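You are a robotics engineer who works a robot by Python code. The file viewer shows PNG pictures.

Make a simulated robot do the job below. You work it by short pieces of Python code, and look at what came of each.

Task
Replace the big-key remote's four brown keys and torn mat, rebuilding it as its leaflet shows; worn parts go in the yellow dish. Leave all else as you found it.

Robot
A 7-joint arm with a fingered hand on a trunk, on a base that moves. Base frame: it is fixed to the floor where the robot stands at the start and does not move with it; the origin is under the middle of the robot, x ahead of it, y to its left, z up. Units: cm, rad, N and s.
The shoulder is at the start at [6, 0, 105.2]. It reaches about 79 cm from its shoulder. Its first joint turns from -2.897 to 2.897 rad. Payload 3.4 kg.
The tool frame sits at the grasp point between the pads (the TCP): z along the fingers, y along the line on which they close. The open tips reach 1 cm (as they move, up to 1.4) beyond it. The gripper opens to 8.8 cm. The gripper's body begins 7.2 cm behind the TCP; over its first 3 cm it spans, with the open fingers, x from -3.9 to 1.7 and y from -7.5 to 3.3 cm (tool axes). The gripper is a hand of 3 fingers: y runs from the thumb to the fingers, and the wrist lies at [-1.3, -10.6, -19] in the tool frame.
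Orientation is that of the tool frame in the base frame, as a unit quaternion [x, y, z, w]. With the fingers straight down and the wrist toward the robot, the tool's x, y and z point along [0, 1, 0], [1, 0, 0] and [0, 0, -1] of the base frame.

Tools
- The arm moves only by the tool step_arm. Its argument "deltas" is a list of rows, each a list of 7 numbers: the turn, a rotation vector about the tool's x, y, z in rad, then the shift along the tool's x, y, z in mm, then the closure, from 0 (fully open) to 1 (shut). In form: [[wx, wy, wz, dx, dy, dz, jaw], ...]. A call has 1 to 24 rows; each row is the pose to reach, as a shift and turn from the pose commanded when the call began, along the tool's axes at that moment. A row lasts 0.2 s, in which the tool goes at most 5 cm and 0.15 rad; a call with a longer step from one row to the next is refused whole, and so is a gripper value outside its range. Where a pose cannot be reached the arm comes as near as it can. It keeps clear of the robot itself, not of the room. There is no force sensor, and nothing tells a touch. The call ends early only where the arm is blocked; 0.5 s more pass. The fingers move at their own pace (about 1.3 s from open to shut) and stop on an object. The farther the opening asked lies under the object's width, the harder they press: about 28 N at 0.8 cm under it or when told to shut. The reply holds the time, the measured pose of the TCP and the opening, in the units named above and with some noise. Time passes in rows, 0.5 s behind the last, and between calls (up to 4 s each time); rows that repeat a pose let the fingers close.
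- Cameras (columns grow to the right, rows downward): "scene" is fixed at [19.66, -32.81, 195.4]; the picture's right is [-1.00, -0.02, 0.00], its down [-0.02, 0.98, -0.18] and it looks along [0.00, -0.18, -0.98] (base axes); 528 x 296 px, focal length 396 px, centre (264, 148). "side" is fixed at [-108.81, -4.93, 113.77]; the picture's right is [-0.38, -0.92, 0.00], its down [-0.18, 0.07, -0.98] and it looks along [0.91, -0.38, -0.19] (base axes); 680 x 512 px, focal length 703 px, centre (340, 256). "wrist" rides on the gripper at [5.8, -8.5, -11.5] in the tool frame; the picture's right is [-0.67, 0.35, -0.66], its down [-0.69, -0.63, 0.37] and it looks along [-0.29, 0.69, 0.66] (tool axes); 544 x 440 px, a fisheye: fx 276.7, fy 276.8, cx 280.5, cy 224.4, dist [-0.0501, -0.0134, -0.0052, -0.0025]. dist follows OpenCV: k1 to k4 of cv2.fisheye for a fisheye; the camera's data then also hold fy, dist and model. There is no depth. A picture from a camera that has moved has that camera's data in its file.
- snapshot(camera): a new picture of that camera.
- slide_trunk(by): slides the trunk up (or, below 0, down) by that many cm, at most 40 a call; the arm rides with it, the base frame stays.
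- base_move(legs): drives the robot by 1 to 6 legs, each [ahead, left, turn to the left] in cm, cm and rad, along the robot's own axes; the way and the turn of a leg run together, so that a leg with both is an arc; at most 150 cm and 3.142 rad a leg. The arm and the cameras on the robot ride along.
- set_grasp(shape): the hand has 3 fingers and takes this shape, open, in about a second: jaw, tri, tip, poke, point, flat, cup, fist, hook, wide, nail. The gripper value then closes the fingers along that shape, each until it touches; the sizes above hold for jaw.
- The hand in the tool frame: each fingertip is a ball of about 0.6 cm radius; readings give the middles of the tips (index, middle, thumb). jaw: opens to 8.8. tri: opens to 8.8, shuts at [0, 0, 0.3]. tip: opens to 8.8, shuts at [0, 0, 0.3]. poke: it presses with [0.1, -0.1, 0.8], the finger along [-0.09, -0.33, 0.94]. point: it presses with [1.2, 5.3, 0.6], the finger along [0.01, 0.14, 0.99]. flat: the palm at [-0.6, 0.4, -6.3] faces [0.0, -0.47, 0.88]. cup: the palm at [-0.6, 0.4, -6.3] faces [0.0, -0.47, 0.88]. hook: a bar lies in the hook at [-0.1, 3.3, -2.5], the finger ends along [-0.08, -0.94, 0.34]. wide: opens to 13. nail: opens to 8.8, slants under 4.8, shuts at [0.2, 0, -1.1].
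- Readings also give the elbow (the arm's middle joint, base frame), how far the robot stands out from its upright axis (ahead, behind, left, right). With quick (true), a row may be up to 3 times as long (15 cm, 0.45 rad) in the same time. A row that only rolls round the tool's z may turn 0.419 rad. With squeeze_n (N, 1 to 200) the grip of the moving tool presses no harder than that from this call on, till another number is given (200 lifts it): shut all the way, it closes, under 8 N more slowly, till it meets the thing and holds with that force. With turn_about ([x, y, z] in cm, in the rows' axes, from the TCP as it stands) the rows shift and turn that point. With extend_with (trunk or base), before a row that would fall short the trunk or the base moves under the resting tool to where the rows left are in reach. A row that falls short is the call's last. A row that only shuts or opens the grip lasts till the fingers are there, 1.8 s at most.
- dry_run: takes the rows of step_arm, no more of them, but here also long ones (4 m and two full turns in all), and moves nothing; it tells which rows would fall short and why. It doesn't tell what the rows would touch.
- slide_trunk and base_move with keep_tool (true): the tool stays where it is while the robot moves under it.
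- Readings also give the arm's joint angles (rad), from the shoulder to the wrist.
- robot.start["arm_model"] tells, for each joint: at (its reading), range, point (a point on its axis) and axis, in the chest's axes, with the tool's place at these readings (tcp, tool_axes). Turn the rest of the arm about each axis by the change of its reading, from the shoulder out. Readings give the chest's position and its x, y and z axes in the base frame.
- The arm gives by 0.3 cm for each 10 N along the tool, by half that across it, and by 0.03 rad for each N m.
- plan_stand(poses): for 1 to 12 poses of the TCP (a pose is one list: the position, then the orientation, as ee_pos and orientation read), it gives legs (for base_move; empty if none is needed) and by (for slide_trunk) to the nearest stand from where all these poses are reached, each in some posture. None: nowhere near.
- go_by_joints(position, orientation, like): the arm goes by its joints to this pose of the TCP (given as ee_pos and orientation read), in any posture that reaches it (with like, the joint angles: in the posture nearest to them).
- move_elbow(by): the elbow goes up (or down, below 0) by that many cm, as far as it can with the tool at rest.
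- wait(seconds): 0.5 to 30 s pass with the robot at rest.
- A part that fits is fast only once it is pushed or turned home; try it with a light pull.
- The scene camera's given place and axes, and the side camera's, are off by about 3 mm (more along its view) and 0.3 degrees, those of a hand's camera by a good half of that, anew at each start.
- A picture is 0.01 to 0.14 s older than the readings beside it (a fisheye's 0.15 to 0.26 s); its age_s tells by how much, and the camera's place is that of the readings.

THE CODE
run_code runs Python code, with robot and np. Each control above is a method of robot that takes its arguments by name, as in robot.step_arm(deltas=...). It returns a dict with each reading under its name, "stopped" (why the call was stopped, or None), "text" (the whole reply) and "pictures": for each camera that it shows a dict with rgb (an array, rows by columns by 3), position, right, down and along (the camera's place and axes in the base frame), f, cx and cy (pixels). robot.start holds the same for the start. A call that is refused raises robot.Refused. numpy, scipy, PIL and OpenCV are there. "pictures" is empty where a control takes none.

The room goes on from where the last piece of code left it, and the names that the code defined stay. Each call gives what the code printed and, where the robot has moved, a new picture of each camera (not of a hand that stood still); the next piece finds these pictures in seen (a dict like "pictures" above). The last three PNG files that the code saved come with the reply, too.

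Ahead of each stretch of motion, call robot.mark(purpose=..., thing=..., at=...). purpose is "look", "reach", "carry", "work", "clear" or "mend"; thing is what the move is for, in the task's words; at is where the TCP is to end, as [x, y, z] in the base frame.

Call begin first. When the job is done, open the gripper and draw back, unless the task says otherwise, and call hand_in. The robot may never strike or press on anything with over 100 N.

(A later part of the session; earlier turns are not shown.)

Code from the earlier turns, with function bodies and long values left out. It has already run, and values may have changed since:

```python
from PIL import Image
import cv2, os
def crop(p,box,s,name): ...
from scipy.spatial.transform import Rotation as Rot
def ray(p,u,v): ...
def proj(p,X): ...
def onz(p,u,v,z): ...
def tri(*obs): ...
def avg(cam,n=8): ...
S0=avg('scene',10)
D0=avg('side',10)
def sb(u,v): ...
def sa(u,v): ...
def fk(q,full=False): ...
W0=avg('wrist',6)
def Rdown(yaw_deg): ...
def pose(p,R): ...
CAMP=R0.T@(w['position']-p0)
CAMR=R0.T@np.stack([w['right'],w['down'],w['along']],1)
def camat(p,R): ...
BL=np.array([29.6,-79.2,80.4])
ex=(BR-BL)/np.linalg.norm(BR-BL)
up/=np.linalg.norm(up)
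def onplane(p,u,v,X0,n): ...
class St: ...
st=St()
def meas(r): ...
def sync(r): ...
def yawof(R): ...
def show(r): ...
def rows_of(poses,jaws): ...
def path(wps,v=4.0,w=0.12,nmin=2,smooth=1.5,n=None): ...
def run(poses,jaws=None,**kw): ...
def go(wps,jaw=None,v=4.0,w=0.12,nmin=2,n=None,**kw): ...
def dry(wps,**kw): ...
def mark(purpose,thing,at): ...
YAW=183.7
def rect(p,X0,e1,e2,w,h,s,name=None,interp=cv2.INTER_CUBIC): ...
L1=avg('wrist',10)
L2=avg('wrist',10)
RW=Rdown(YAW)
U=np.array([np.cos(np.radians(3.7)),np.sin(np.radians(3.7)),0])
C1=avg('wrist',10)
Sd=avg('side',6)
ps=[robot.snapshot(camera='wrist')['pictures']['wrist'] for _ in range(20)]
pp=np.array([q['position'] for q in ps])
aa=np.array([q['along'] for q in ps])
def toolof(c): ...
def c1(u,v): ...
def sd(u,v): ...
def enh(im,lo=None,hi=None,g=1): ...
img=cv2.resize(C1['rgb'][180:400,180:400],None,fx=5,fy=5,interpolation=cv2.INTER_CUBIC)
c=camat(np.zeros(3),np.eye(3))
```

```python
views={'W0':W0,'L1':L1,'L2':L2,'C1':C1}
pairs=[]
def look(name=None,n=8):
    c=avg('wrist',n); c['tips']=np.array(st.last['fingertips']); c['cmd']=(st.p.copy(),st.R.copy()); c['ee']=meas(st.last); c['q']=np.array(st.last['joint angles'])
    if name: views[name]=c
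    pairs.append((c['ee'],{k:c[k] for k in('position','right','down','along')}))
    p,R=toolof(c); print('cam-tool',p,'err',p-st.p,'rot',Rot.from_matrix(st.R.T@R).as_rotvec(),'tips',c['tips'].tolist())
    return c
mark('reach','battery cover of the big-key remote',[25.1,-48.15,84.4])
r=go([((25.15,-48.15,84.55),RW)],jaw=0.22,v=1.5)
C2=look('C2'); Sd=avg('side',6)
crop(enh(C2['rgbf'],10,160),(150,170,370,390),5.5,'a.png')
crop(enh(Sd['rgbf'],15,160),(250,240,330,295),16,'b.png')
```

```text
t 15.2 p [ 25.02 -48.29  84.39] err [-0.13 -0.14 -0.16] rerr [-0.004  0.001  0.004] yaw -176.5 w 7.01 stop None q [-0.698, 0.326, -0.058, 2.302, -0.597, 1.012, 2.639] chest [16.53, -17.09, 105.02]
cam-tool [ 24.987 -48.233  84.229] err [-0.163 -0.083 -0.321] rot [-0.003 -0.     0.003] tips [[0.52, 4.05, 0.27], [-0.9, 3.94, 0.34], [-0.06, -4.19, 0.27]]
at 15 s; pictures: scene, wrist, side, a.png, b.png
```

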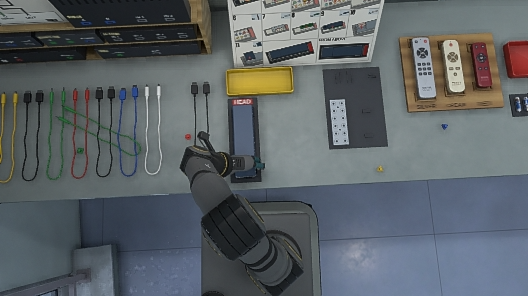

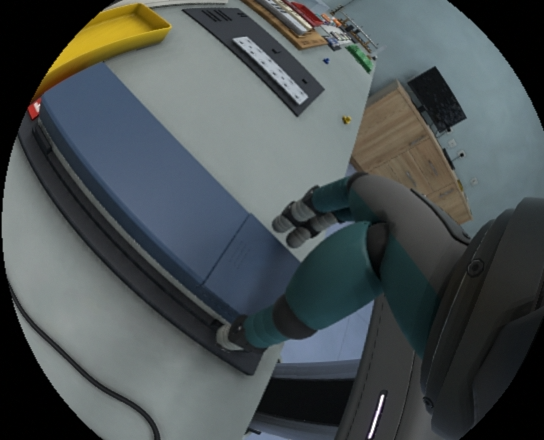

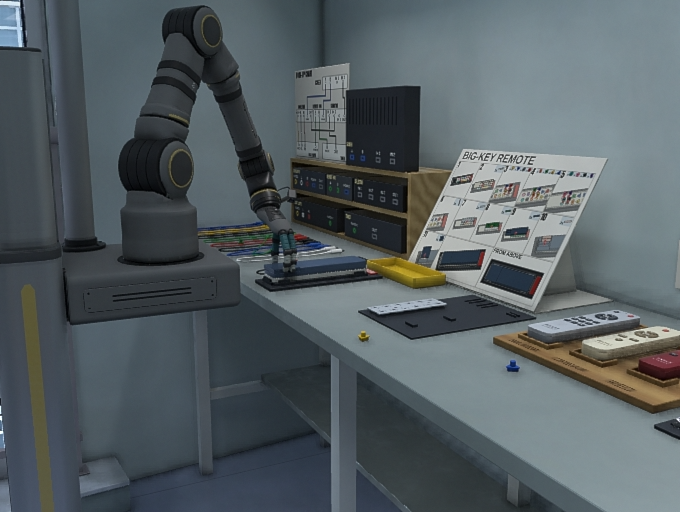

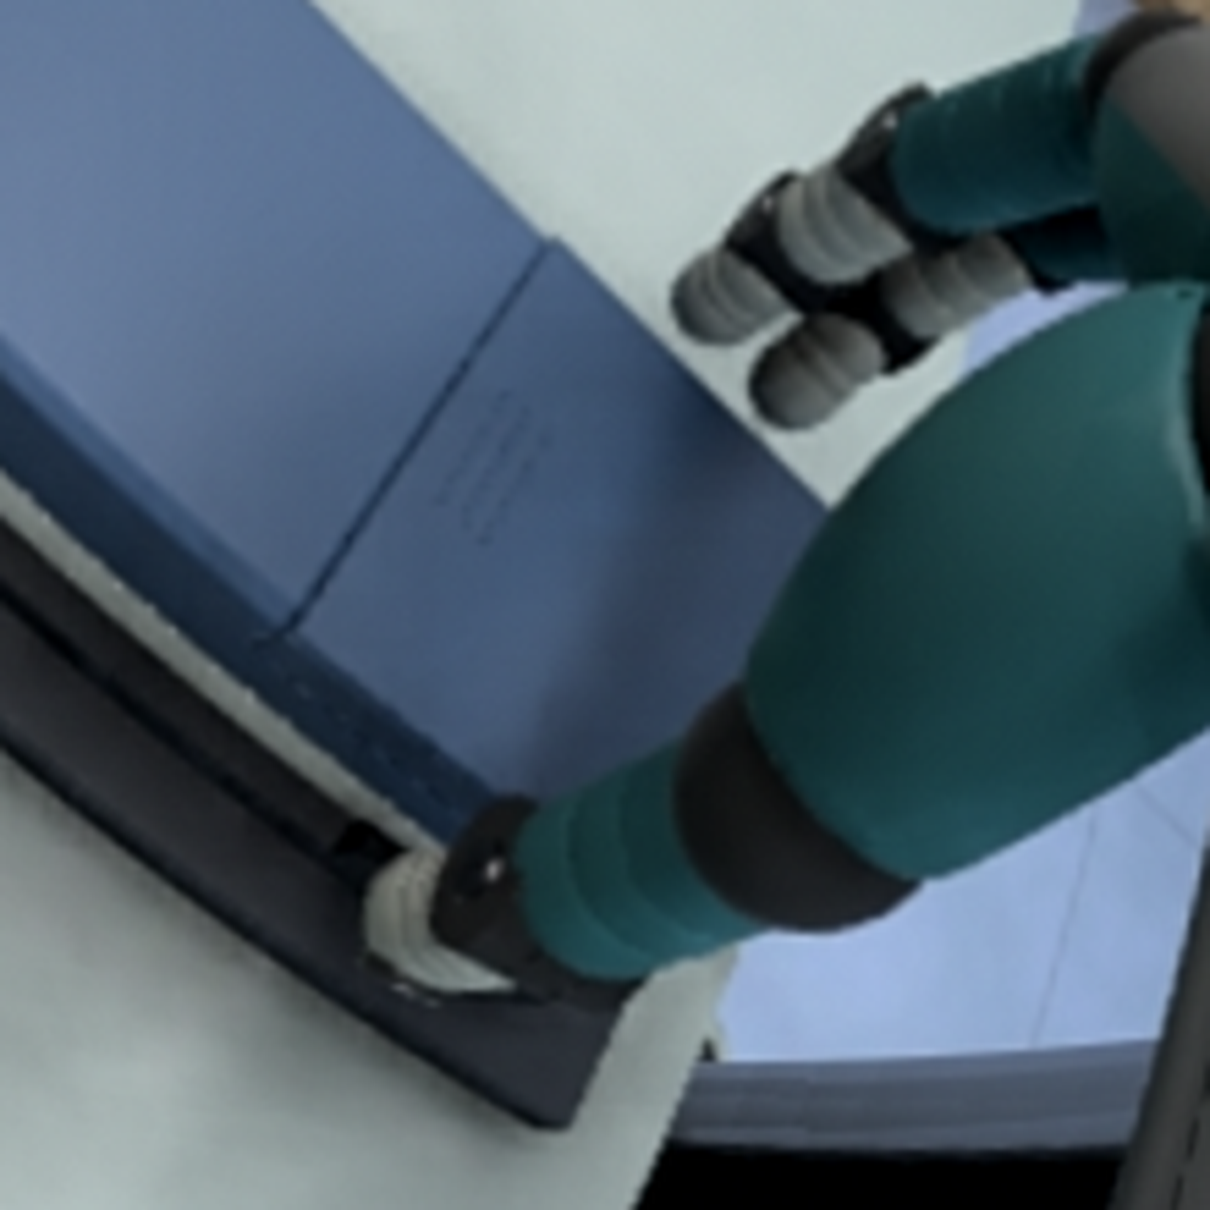

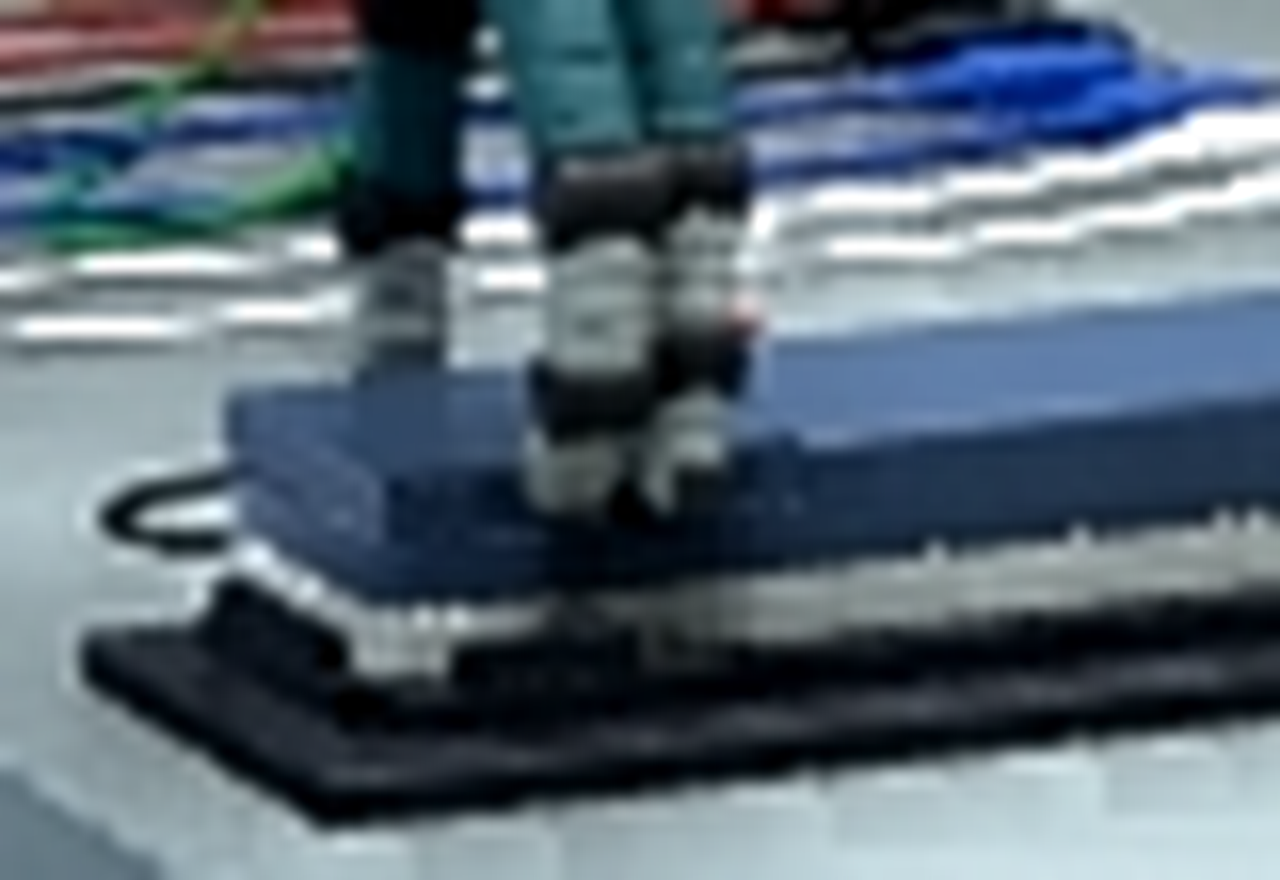

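```python
def overlay(c,box,s,name,pts=(),lines=(),circles=(),lo=None,hi=None,g=1):
    im=c['rgbf'] if 'rgbf' in c else c['rgb']
    im=enh(im,lo,hi,g) if lo is not None else im.astype(np.uint8)
    im=np.array(Image.fromarray(im).crop(box).resize((int((box[2]-box[0])*s),int((box[3]-box[1])*s)),Image.BICUBIC))
    f=lambda X:((proj(c,X)-box[:2]+.5)*s-.5)
    for X in pts: cv2.drawMarker(im,tuple(f(X).round().astype(int).tolist()),(255,255,0),cv2.MARKER_CROSS,10,1)
    for L in lines:
        L=np.array(L,float); LL=np.vstack([np.linspace(a,b,12) for a,b in zip(L[:-1],L[1:])])
        cv2.polylines(im,[(f(LL)*16).round().astype(np.int32)],False,(255,60,60),1,cv2.LINE_AA,4)
    for X,rr in circles:
        d=np.array(X)-c['position']; D=np.linalg.norm(d); d/=D; a=np.cross(d,[0.3,0.2,1]); a/=np.linalg.norm(a); b=np.cross(d,a); t=np.linspace(0,2*np.pi,40)[:,None]
        cv2.polylines(im,[(f(X+rr*(np.cos(t)*a+np.sin(t)*b))*16).round().astype(np.int32)],False,(0,255,0),1,cv2.LINE_AA,4)
    Image.fromarray(im).save(name)
p,R=C2['ee']; tips=p+C2['tips']@R.T
overlay(Sd,(255,240,315,290),20,'b.png',circles=[(t,0.6) for t in tips],lo=15,hi=140,g=0.8)
def c2(u,v): return (150+u/5.5-0.41,170+v/5.5-0.41)
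print(tri((C1,*c1(624,520)),(C2,*c2(555,238))),tri((C1,*c1(480,728)),(C2,*c2(291,631))))
print('tips',tips)
for z in(84,84.2,84.4): print(z,[onz(C2,*c2(*a),z) for a in[(555,238),(291,631),(828,509)]])
overlay(C2,(190,180,330,370),6,'a.png',circles=[(t,0.6) for t in tips],lo=10,hi=160)
```

```text
(array([ 22.581, -51.262,  84.334]), array([0.024, 0.024])) (array([ 27.806, -50.753,  83.755]), array([0.018, 0.018]))
tips [[ 21.008 -49.056  84.138]
 [ 21.031 -47.632  84.066]
 [ 29.197 -47.976  84.102]]
84 [array([ 22.253, -51.221,  84.   ]), array([ 27.919, -50.825,  84.   ]), array([ 21.954, -46.607,  84.   ])]
84.2 [array([ 22.448, -51.26 ,  84.2  ]), array([ 28.018, -50.87 ,  84.2  ]), array([ 22.153, -46.723,  84.2  ])]
84.4 [array([ 22.642, -51.299,  84.4  ]), array([ 28.117, -50.916,  84.4  ]), array([ 22.352, -46.839,  84.4  ])]
at 15 s; pictures: b.png, a.png
```

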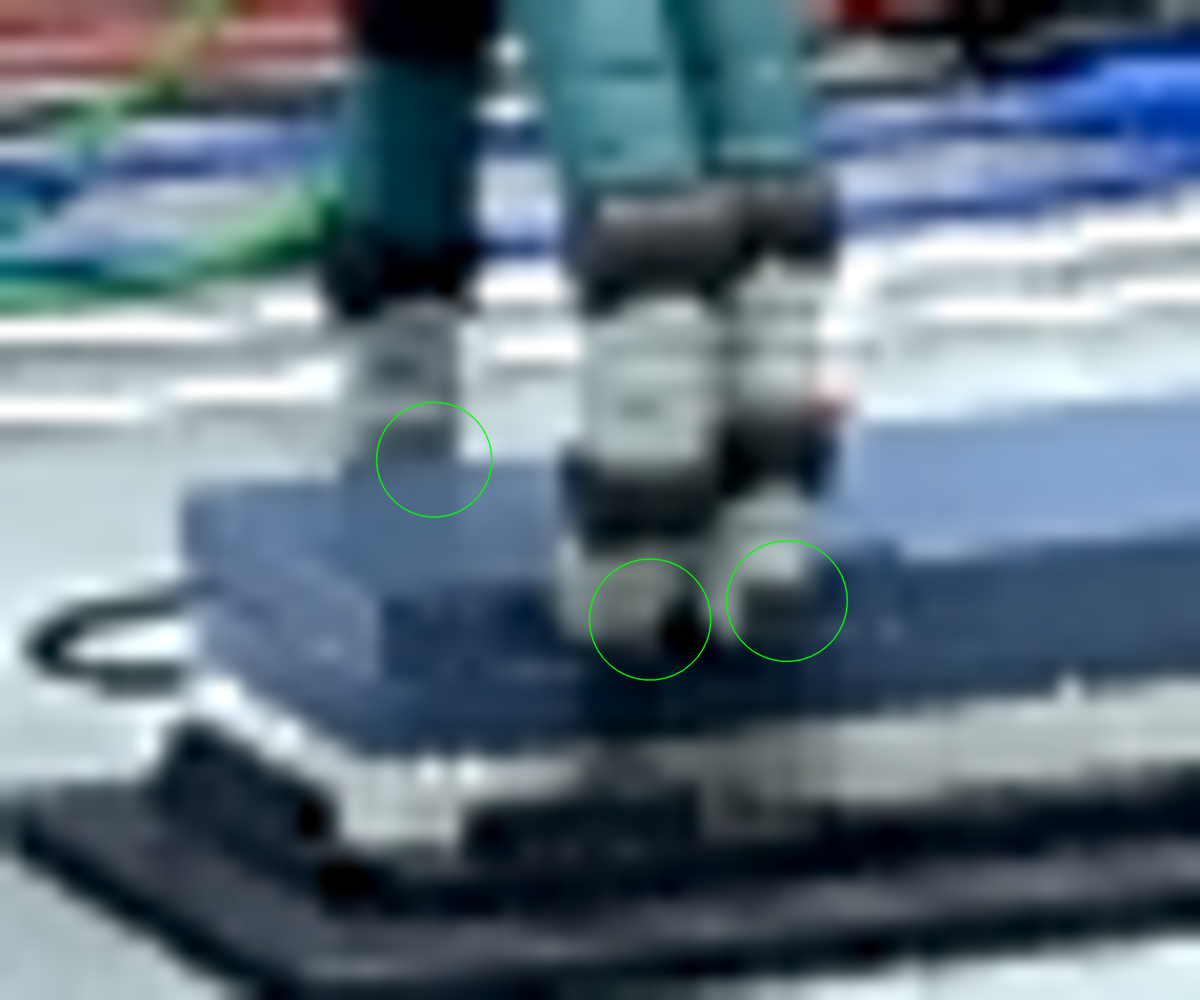

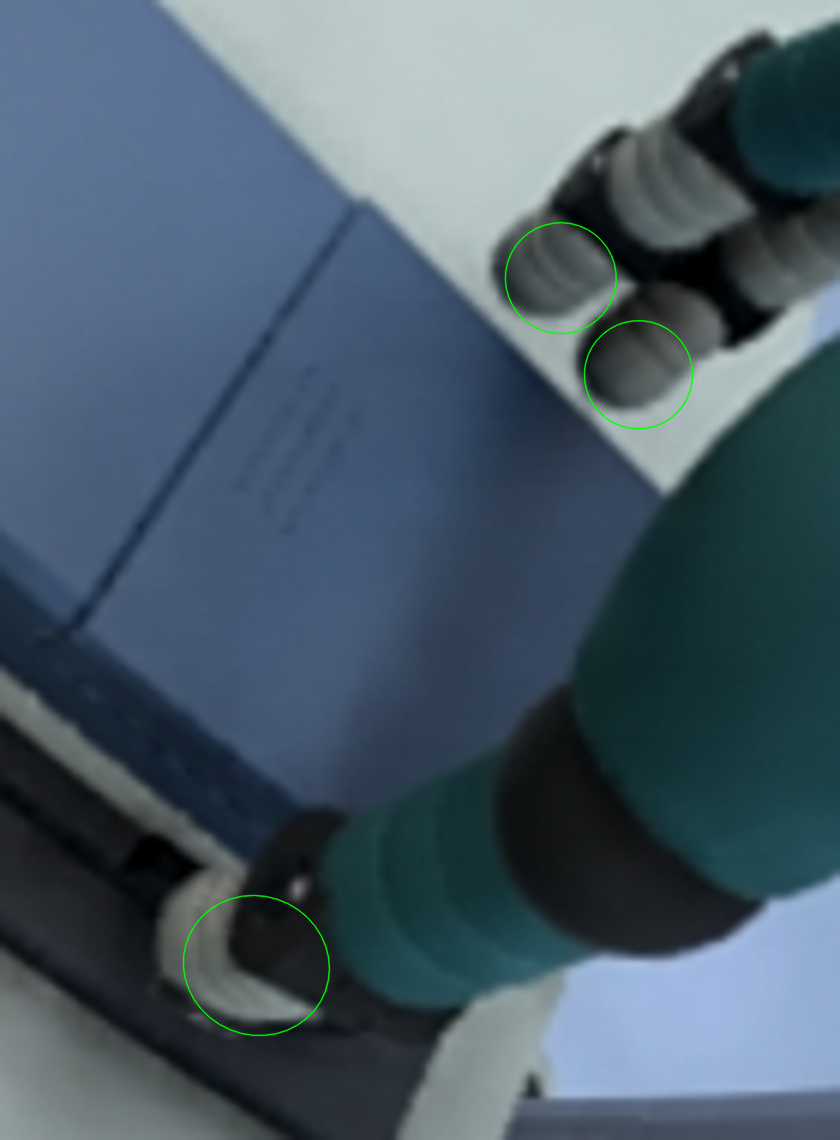

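```python
def grip(j,**kw):
    return run([(st.p.copy(),st.R)],[j],**kw)
mark('reach','battery cover of the big-key remote',[25.15,-48.15,84.05])
go([((25.2,-48.12,84.05),RW)],v=0.6)
r=grip(0.55,squeeze_n=20)
C3=look('C3'); 
mark('work','battery cover of the big-key remote',[25.2,-48.12,85.0])
go([(st.p+[0,0,0.95],None)],n=4)
C4=look('C4'); Sd=avg('side',6)
crop(enh(C3['rgbf'],10,160),(150,170,370,390),4,'c.png')
crop(enh(C4['rgbf'],10,160),(150,170,370,390),4,'a.png')
crop(enh(Sd['rgbf'],15,160),(250,240,390,295),9,'b.png')
```

```text
t 16.1 p [ 25.1  -48.03  84.01] err [-0.1   0.09 -0.04] rerr [-0.004  0.001  0.001] yaw -176.4 w 6.98 stop None q [-0.702, 0.34, -0.058, 2.3, -0.599, 1.002, 2.648] chest [16.53, -17.09, 105.02]
t 17.4 p [ 25.05 -48.29  83.91] err [-0.15 -0.17 -0.14] rerr [-0.004  0.001  0.001] yaw -176.4 w 5.11 stop None q [-0.7, 0.342, -0.058, 2.3, -0.6, 1.002, 2.648] chest [16.5, -17.1, 105.02]
cam-tool [ 25.161 -48.258  83.818] err [-0.039 -0.138 -0.232] rot [-0.004  0.001  0.002] tips [[0.42, 3.29, 0.33], [-0.96, 3.31, 0.39], [-0.01, -3.21, 0.23]]
t 25.1 p [ 25.08 -48.15  84.92] err [-0.12 -0.03 -0.08] rerr [-0.003  0.003  0.004] yaw -176.5 w 4.91 stop None q [-0.698, 0.309, -0.058, 2.302, -0.592, 1.026, 2.628] chest [16.53, -17.09, 105.02]
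cam-tool [ 25.087 -48.168  84.81 ] err [-0.113 -0.048 -0.19 ] rot [-0.004  0.     0.007] tips [[0.42, 3.29, 0.33], [-0.86, 3.21, 0.25], [-0.01, -3.21, 0.23]]
at 26 s; pictures: scene, wrist, side, c.png, a.png, b.png
```

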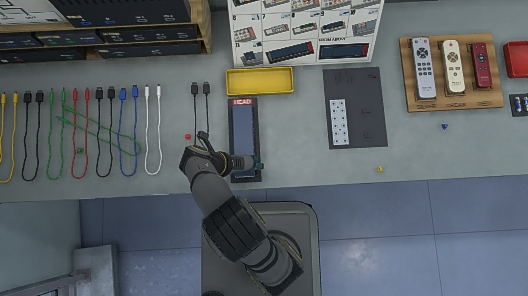

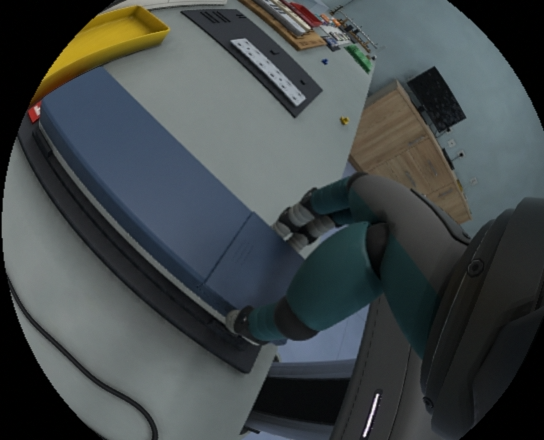

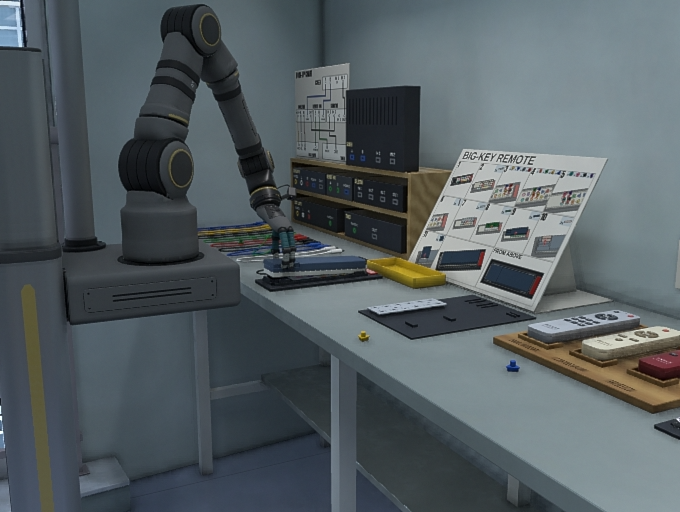

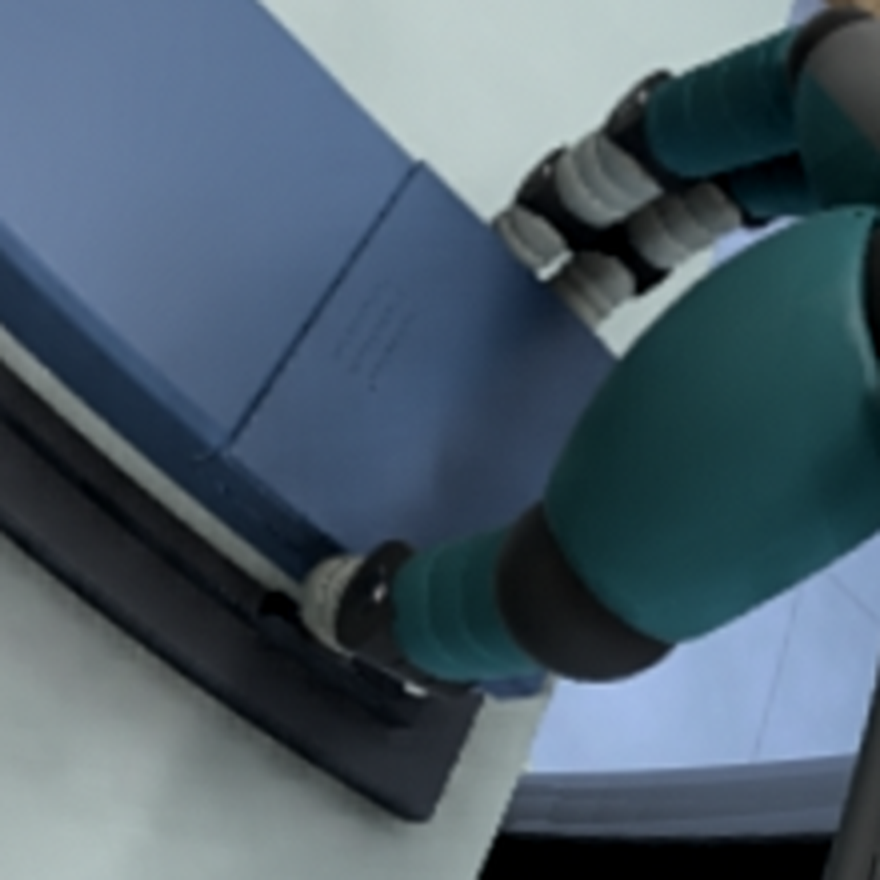

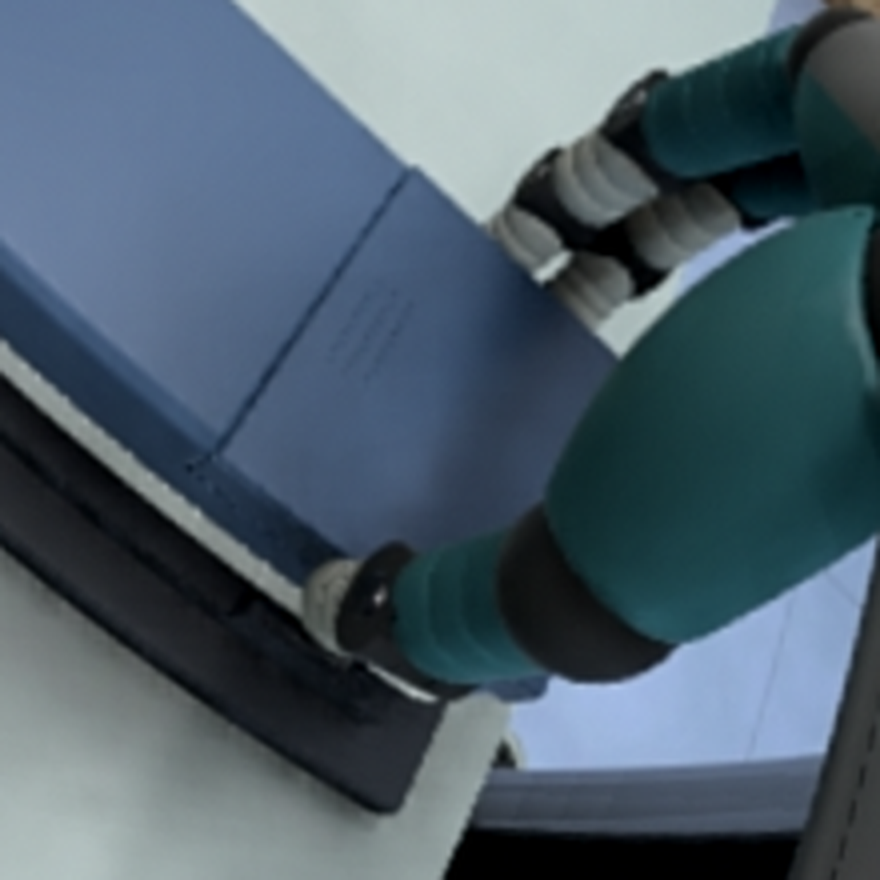

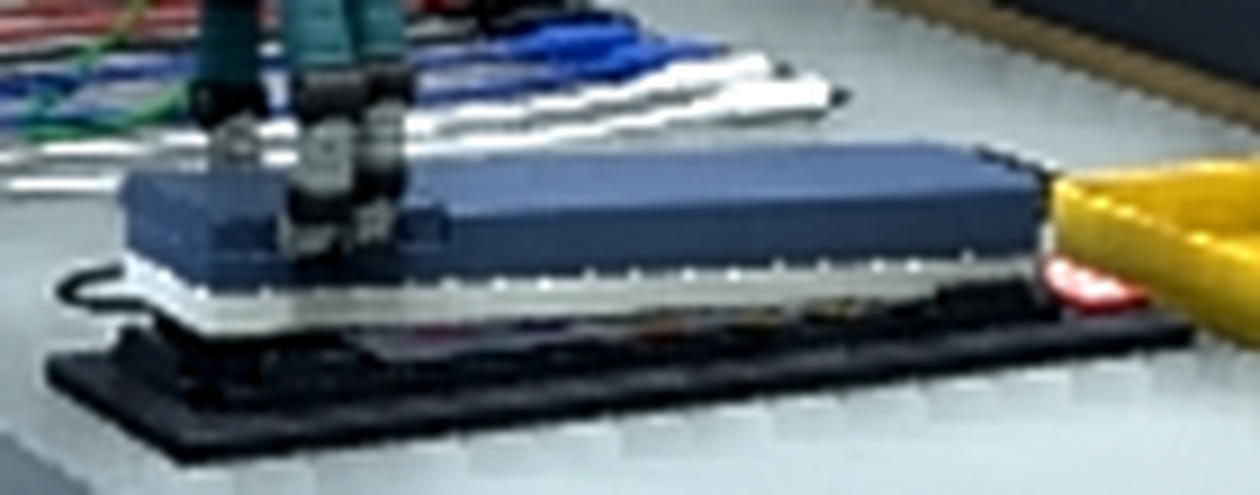

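```python
crop(enh(C4['rgbf'],15,110),(170,240,290,360),10,'a.png')
crop(enh(Sd['rgbf'],15,150),(255,245,325,295),18,'b.png')
im1=rect(L2,BL+9.5*up+1*ex,ex,-up,9,9,70); im2=rect(L1,BL+18.5*up+25*ex,ex,-up,18,9,70)
Image.fromarray(np.hstack([enh(im1,20,170,0.7),enh(im2,20,170,0.7)])).save('c.png')
```

```text
at 26 s; pictures: a.png, b.png, c.png
```

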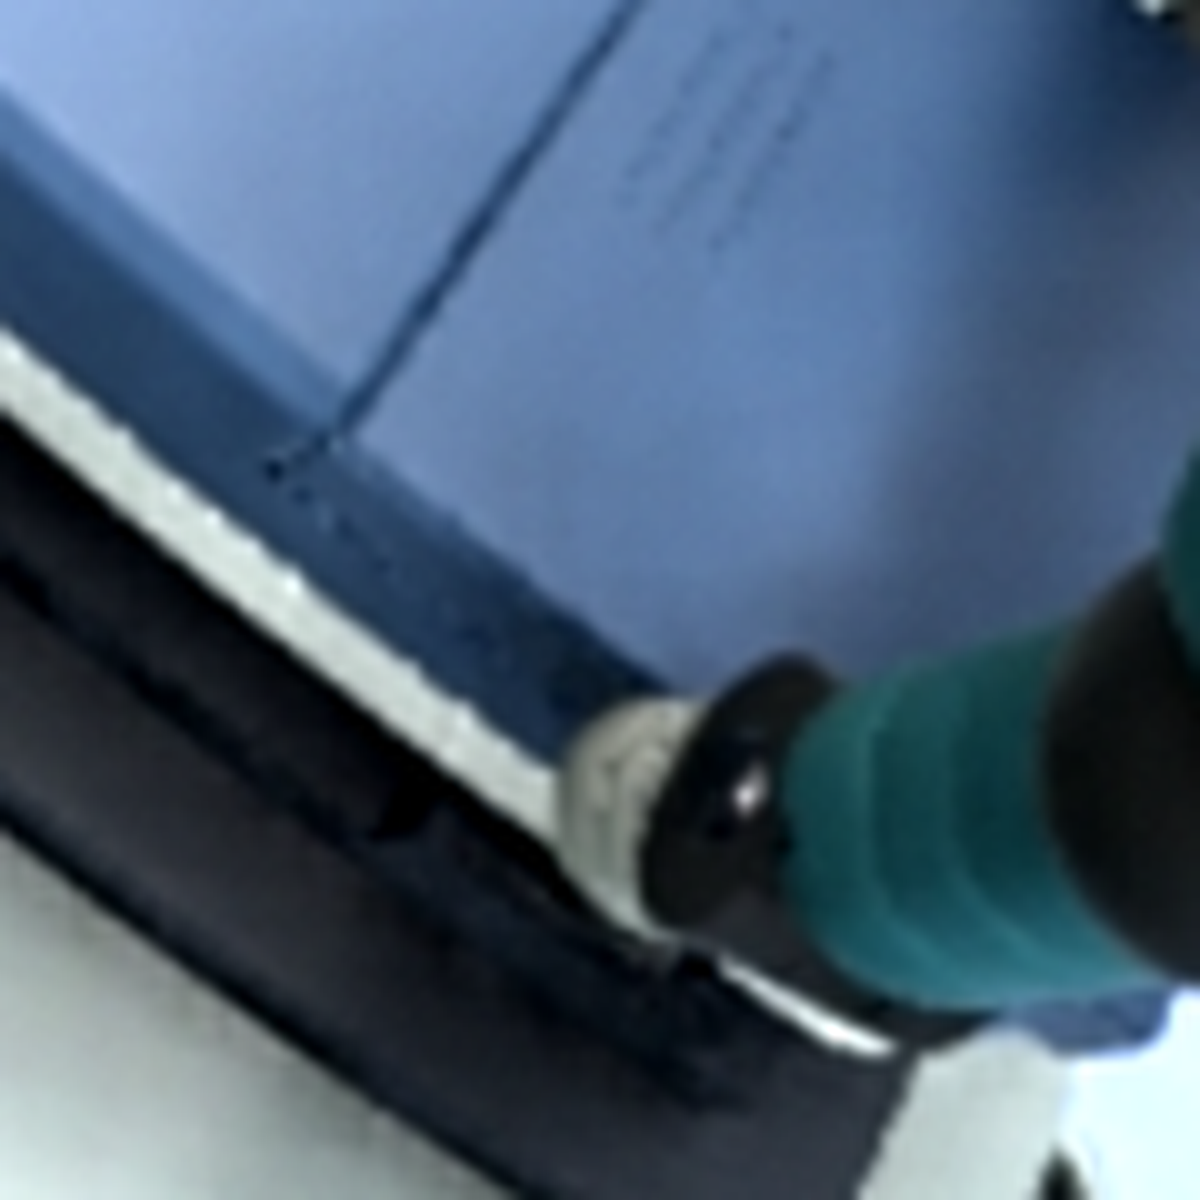

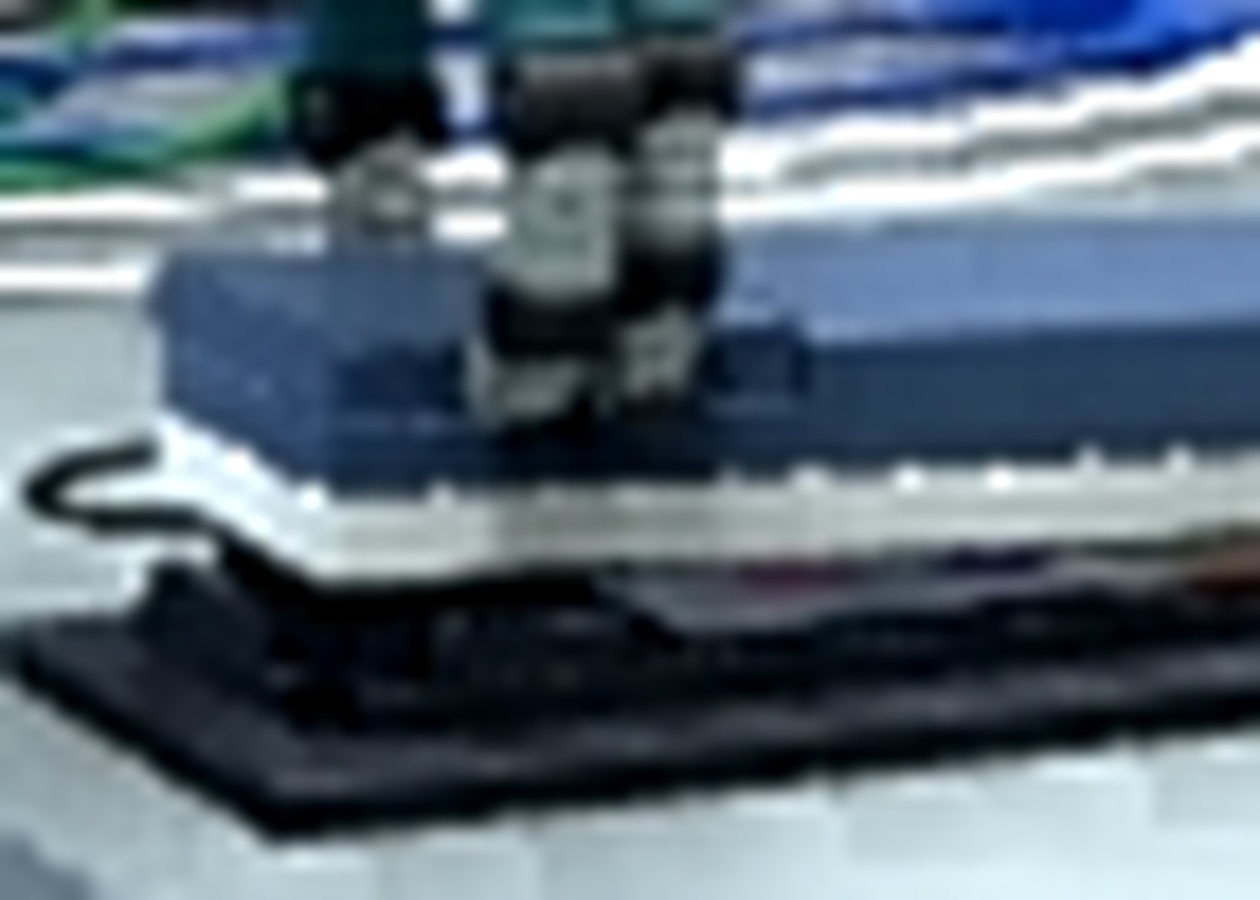

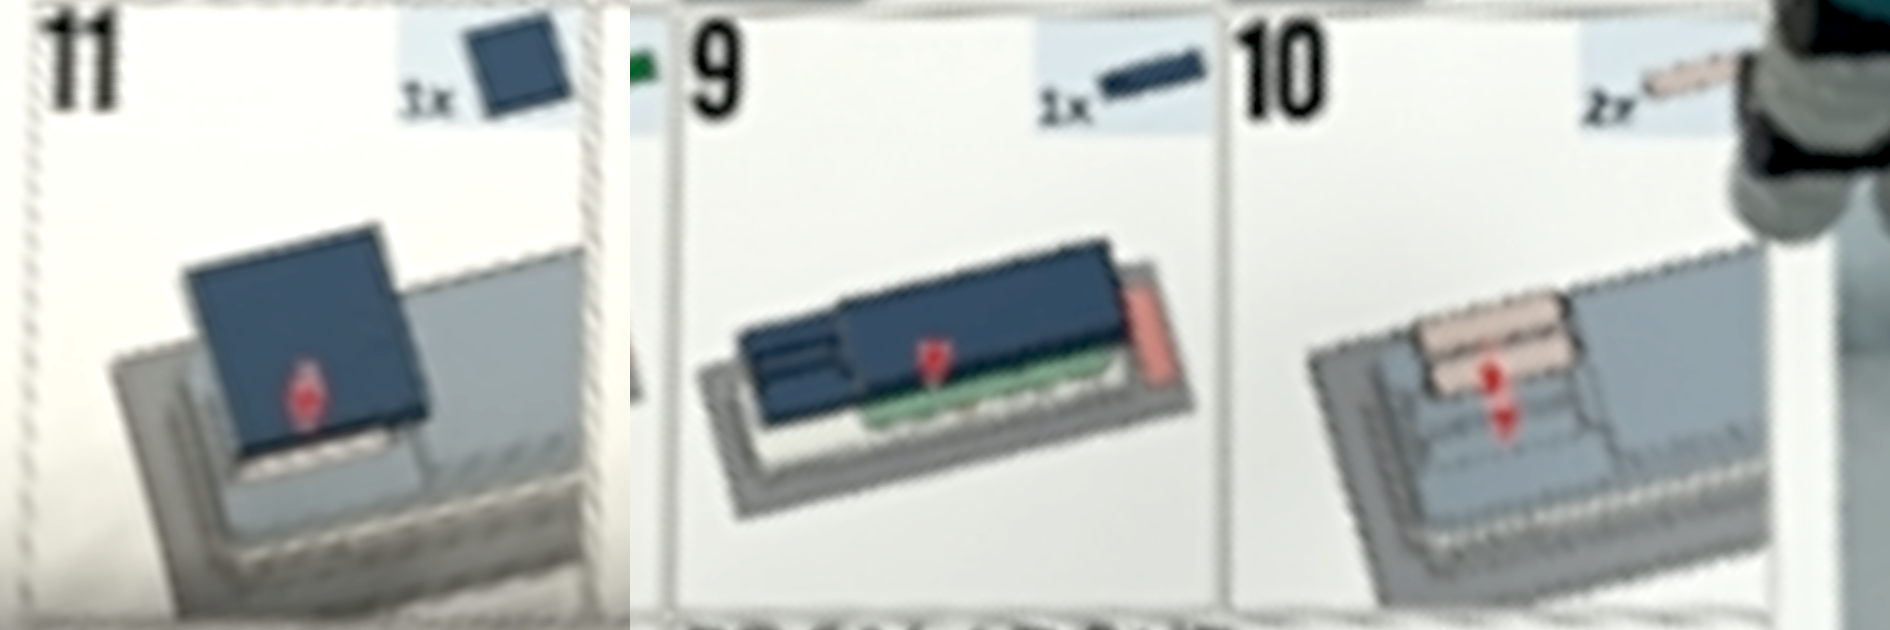

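```python
mark('mend','big-key remote back into its cradle',[25.2,-48.12,83.6])
go([((25.2,-48.12,84.05),None),((25.2,-48.12,83.6),None)],n=6)
C5=look('C5',4); Sd=avg('side',4)
crop(enh(C5['rgbf'],10,160),(150,170,370,390),4,'a.png')
a=np.vstack([enh(Sd['rgbf'],15,160)[250:295,250:390],enh(D0['rgbf'],15,160)[250:295,250:390]])
crop(a,(0,0,140,90),9,'b.png')
```

```text
t 27.0 p [ 25.1  -48.23  83.78] err [-0.1  -0.11  0.18] rerr [-0.004  0.001  0.004] yaw -176.5 w 4.9 stop None q [-0.7, 0.347, -0.059, 2.3, -0.602, 0.997, 2.653] chest [16.48, -17.06, 105.04]
cam-tool [ 25.008 -48.307  83.736] err [-0.192 -0.187  0.136] rot [-0.004  0.002  0.007] tips [[0.42, 3.29, 0.33], [-0.96, 3.27, 0.24], [-0.01, -3.21, 0.23]]
at 27 s; pictures: scene, wrist, side, a.png, b.png
```

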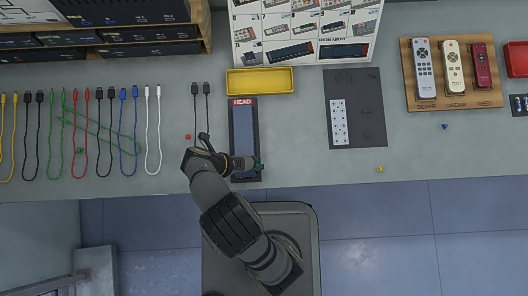

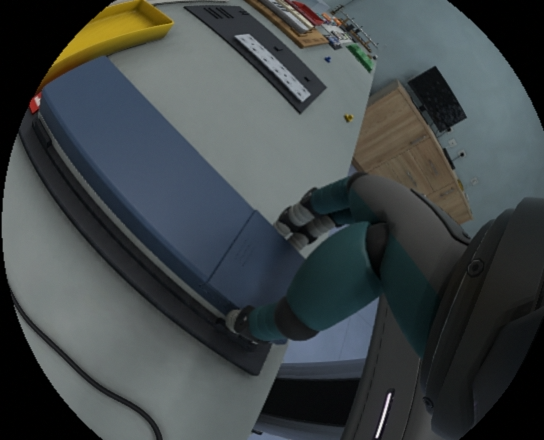

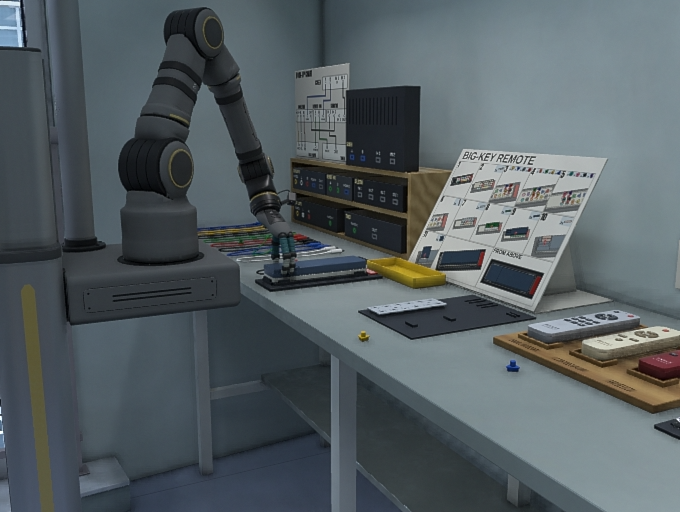

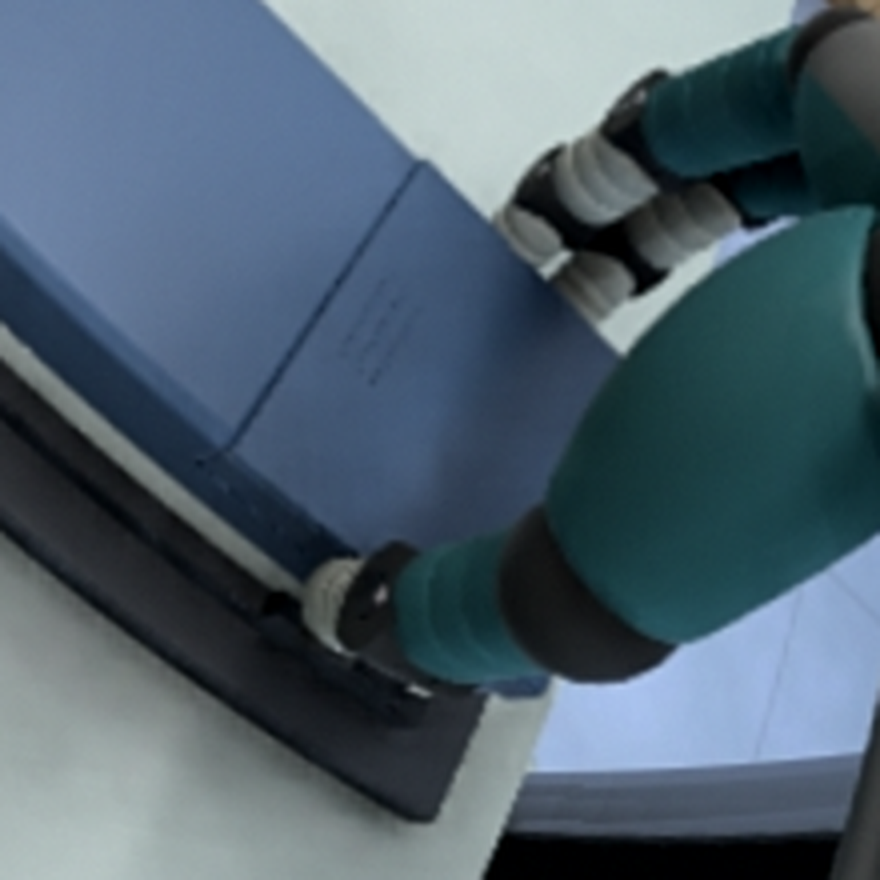

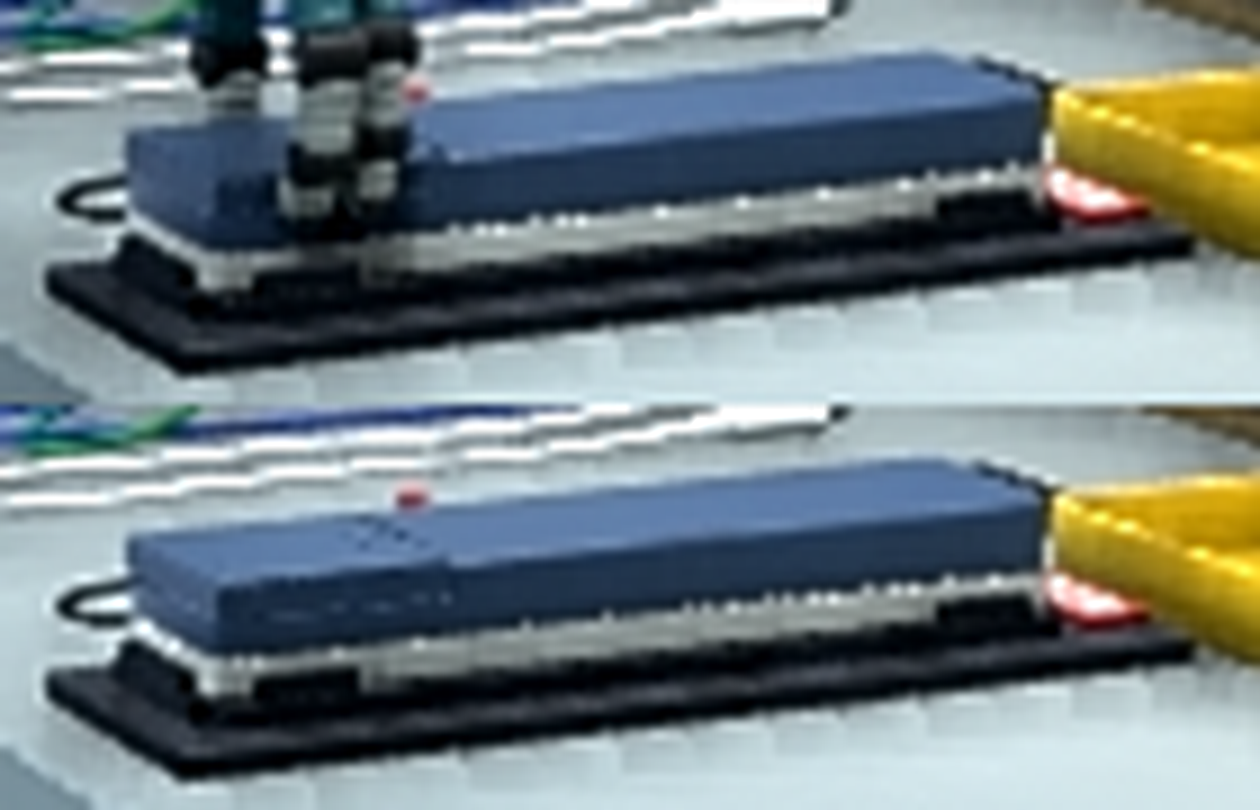

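```python
for ee,c in pairs:
    p,R=ee; print(R.T@(c['position']-p), Rot.from_matrix(CAMR.T@R.T@np.stack([c['right'],c['down'],c['along']],1)).as_rotvec())
def toolcam(cp,cr=None):
    c={k:W0[k] for k in('f','fy','cx','cy','dist','model')}; c['position']=np.array(cp,float); M=CAMR if cr is None else cr
    c['right'],c['down'],c['along']=M[:,0],M[:,1],M[:,2]; return c
ct=toolcam(CAMP+[-0.23,-0.06,-0.04])
def c3(u,v): return (150+u/4-0.375,170+v/4-0.375)
for z in(-0.3,-0.15,0,0.15): print(z,onz(ct,*c3(422,161),z),onz(ct,*c3(229,452),z),onz(ct,*c3(620,357),z),onz(ct,*c3(345,550),z))
Sc=avg('scene',6)
crop(enh(S0['rgbf'],30,160),(220,90,275,190),10,'a.png')
im=rect(L1,BL+9.5*up+25*ex,ex,-up,18,9,80); Image.fromarray(enh(im,10,90)).save('b.png')
im=rect(D0,BL+27*up+0.5*ex,ex,-up,18,9.5,70); Image.fromarray(im).save('c.png')
```

```text
[  5.77   -8.416 -11.549] [-0.001 -0.    -0.002]
[  5.806  -8.569 -11.609] [-0.001  0.001 -0.   ]
[  5.889  -8.466 -11.569] [-0.002  0.003  0.   ]
[  5.897  -8.348 -11.668] [-0.002  0.     0.003]
-0.3 [ 2.585  2.819 -0.3  ] [ 2.528 -2.837 -0.3  ] [-1.942  2.881 -0.3  ] [ 0.626 -2.847 -0.3  ]
-0.15 [ 2.545  2.967 -0.15 ] [ 2.488 -2.763 -0.15 ] [-2.04  3.03 -0.15] [ 0.561 -2.773 -0.15 ]
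0 [2.506 3.116 0.   ] [ 2.447 -2.688  0.   ] [-2.139  3.18   0.   ] [ 0.496 -2.698  0.   ]
0.15 [2.466 3.265 0.15 ] [ 2.407 -2.614  0.15 ] [-2.238  3.329  0.15 ] [ 0.431 -2.624  0.15 ]
at 27 s; pictures: a.png, b.png, c.png
```

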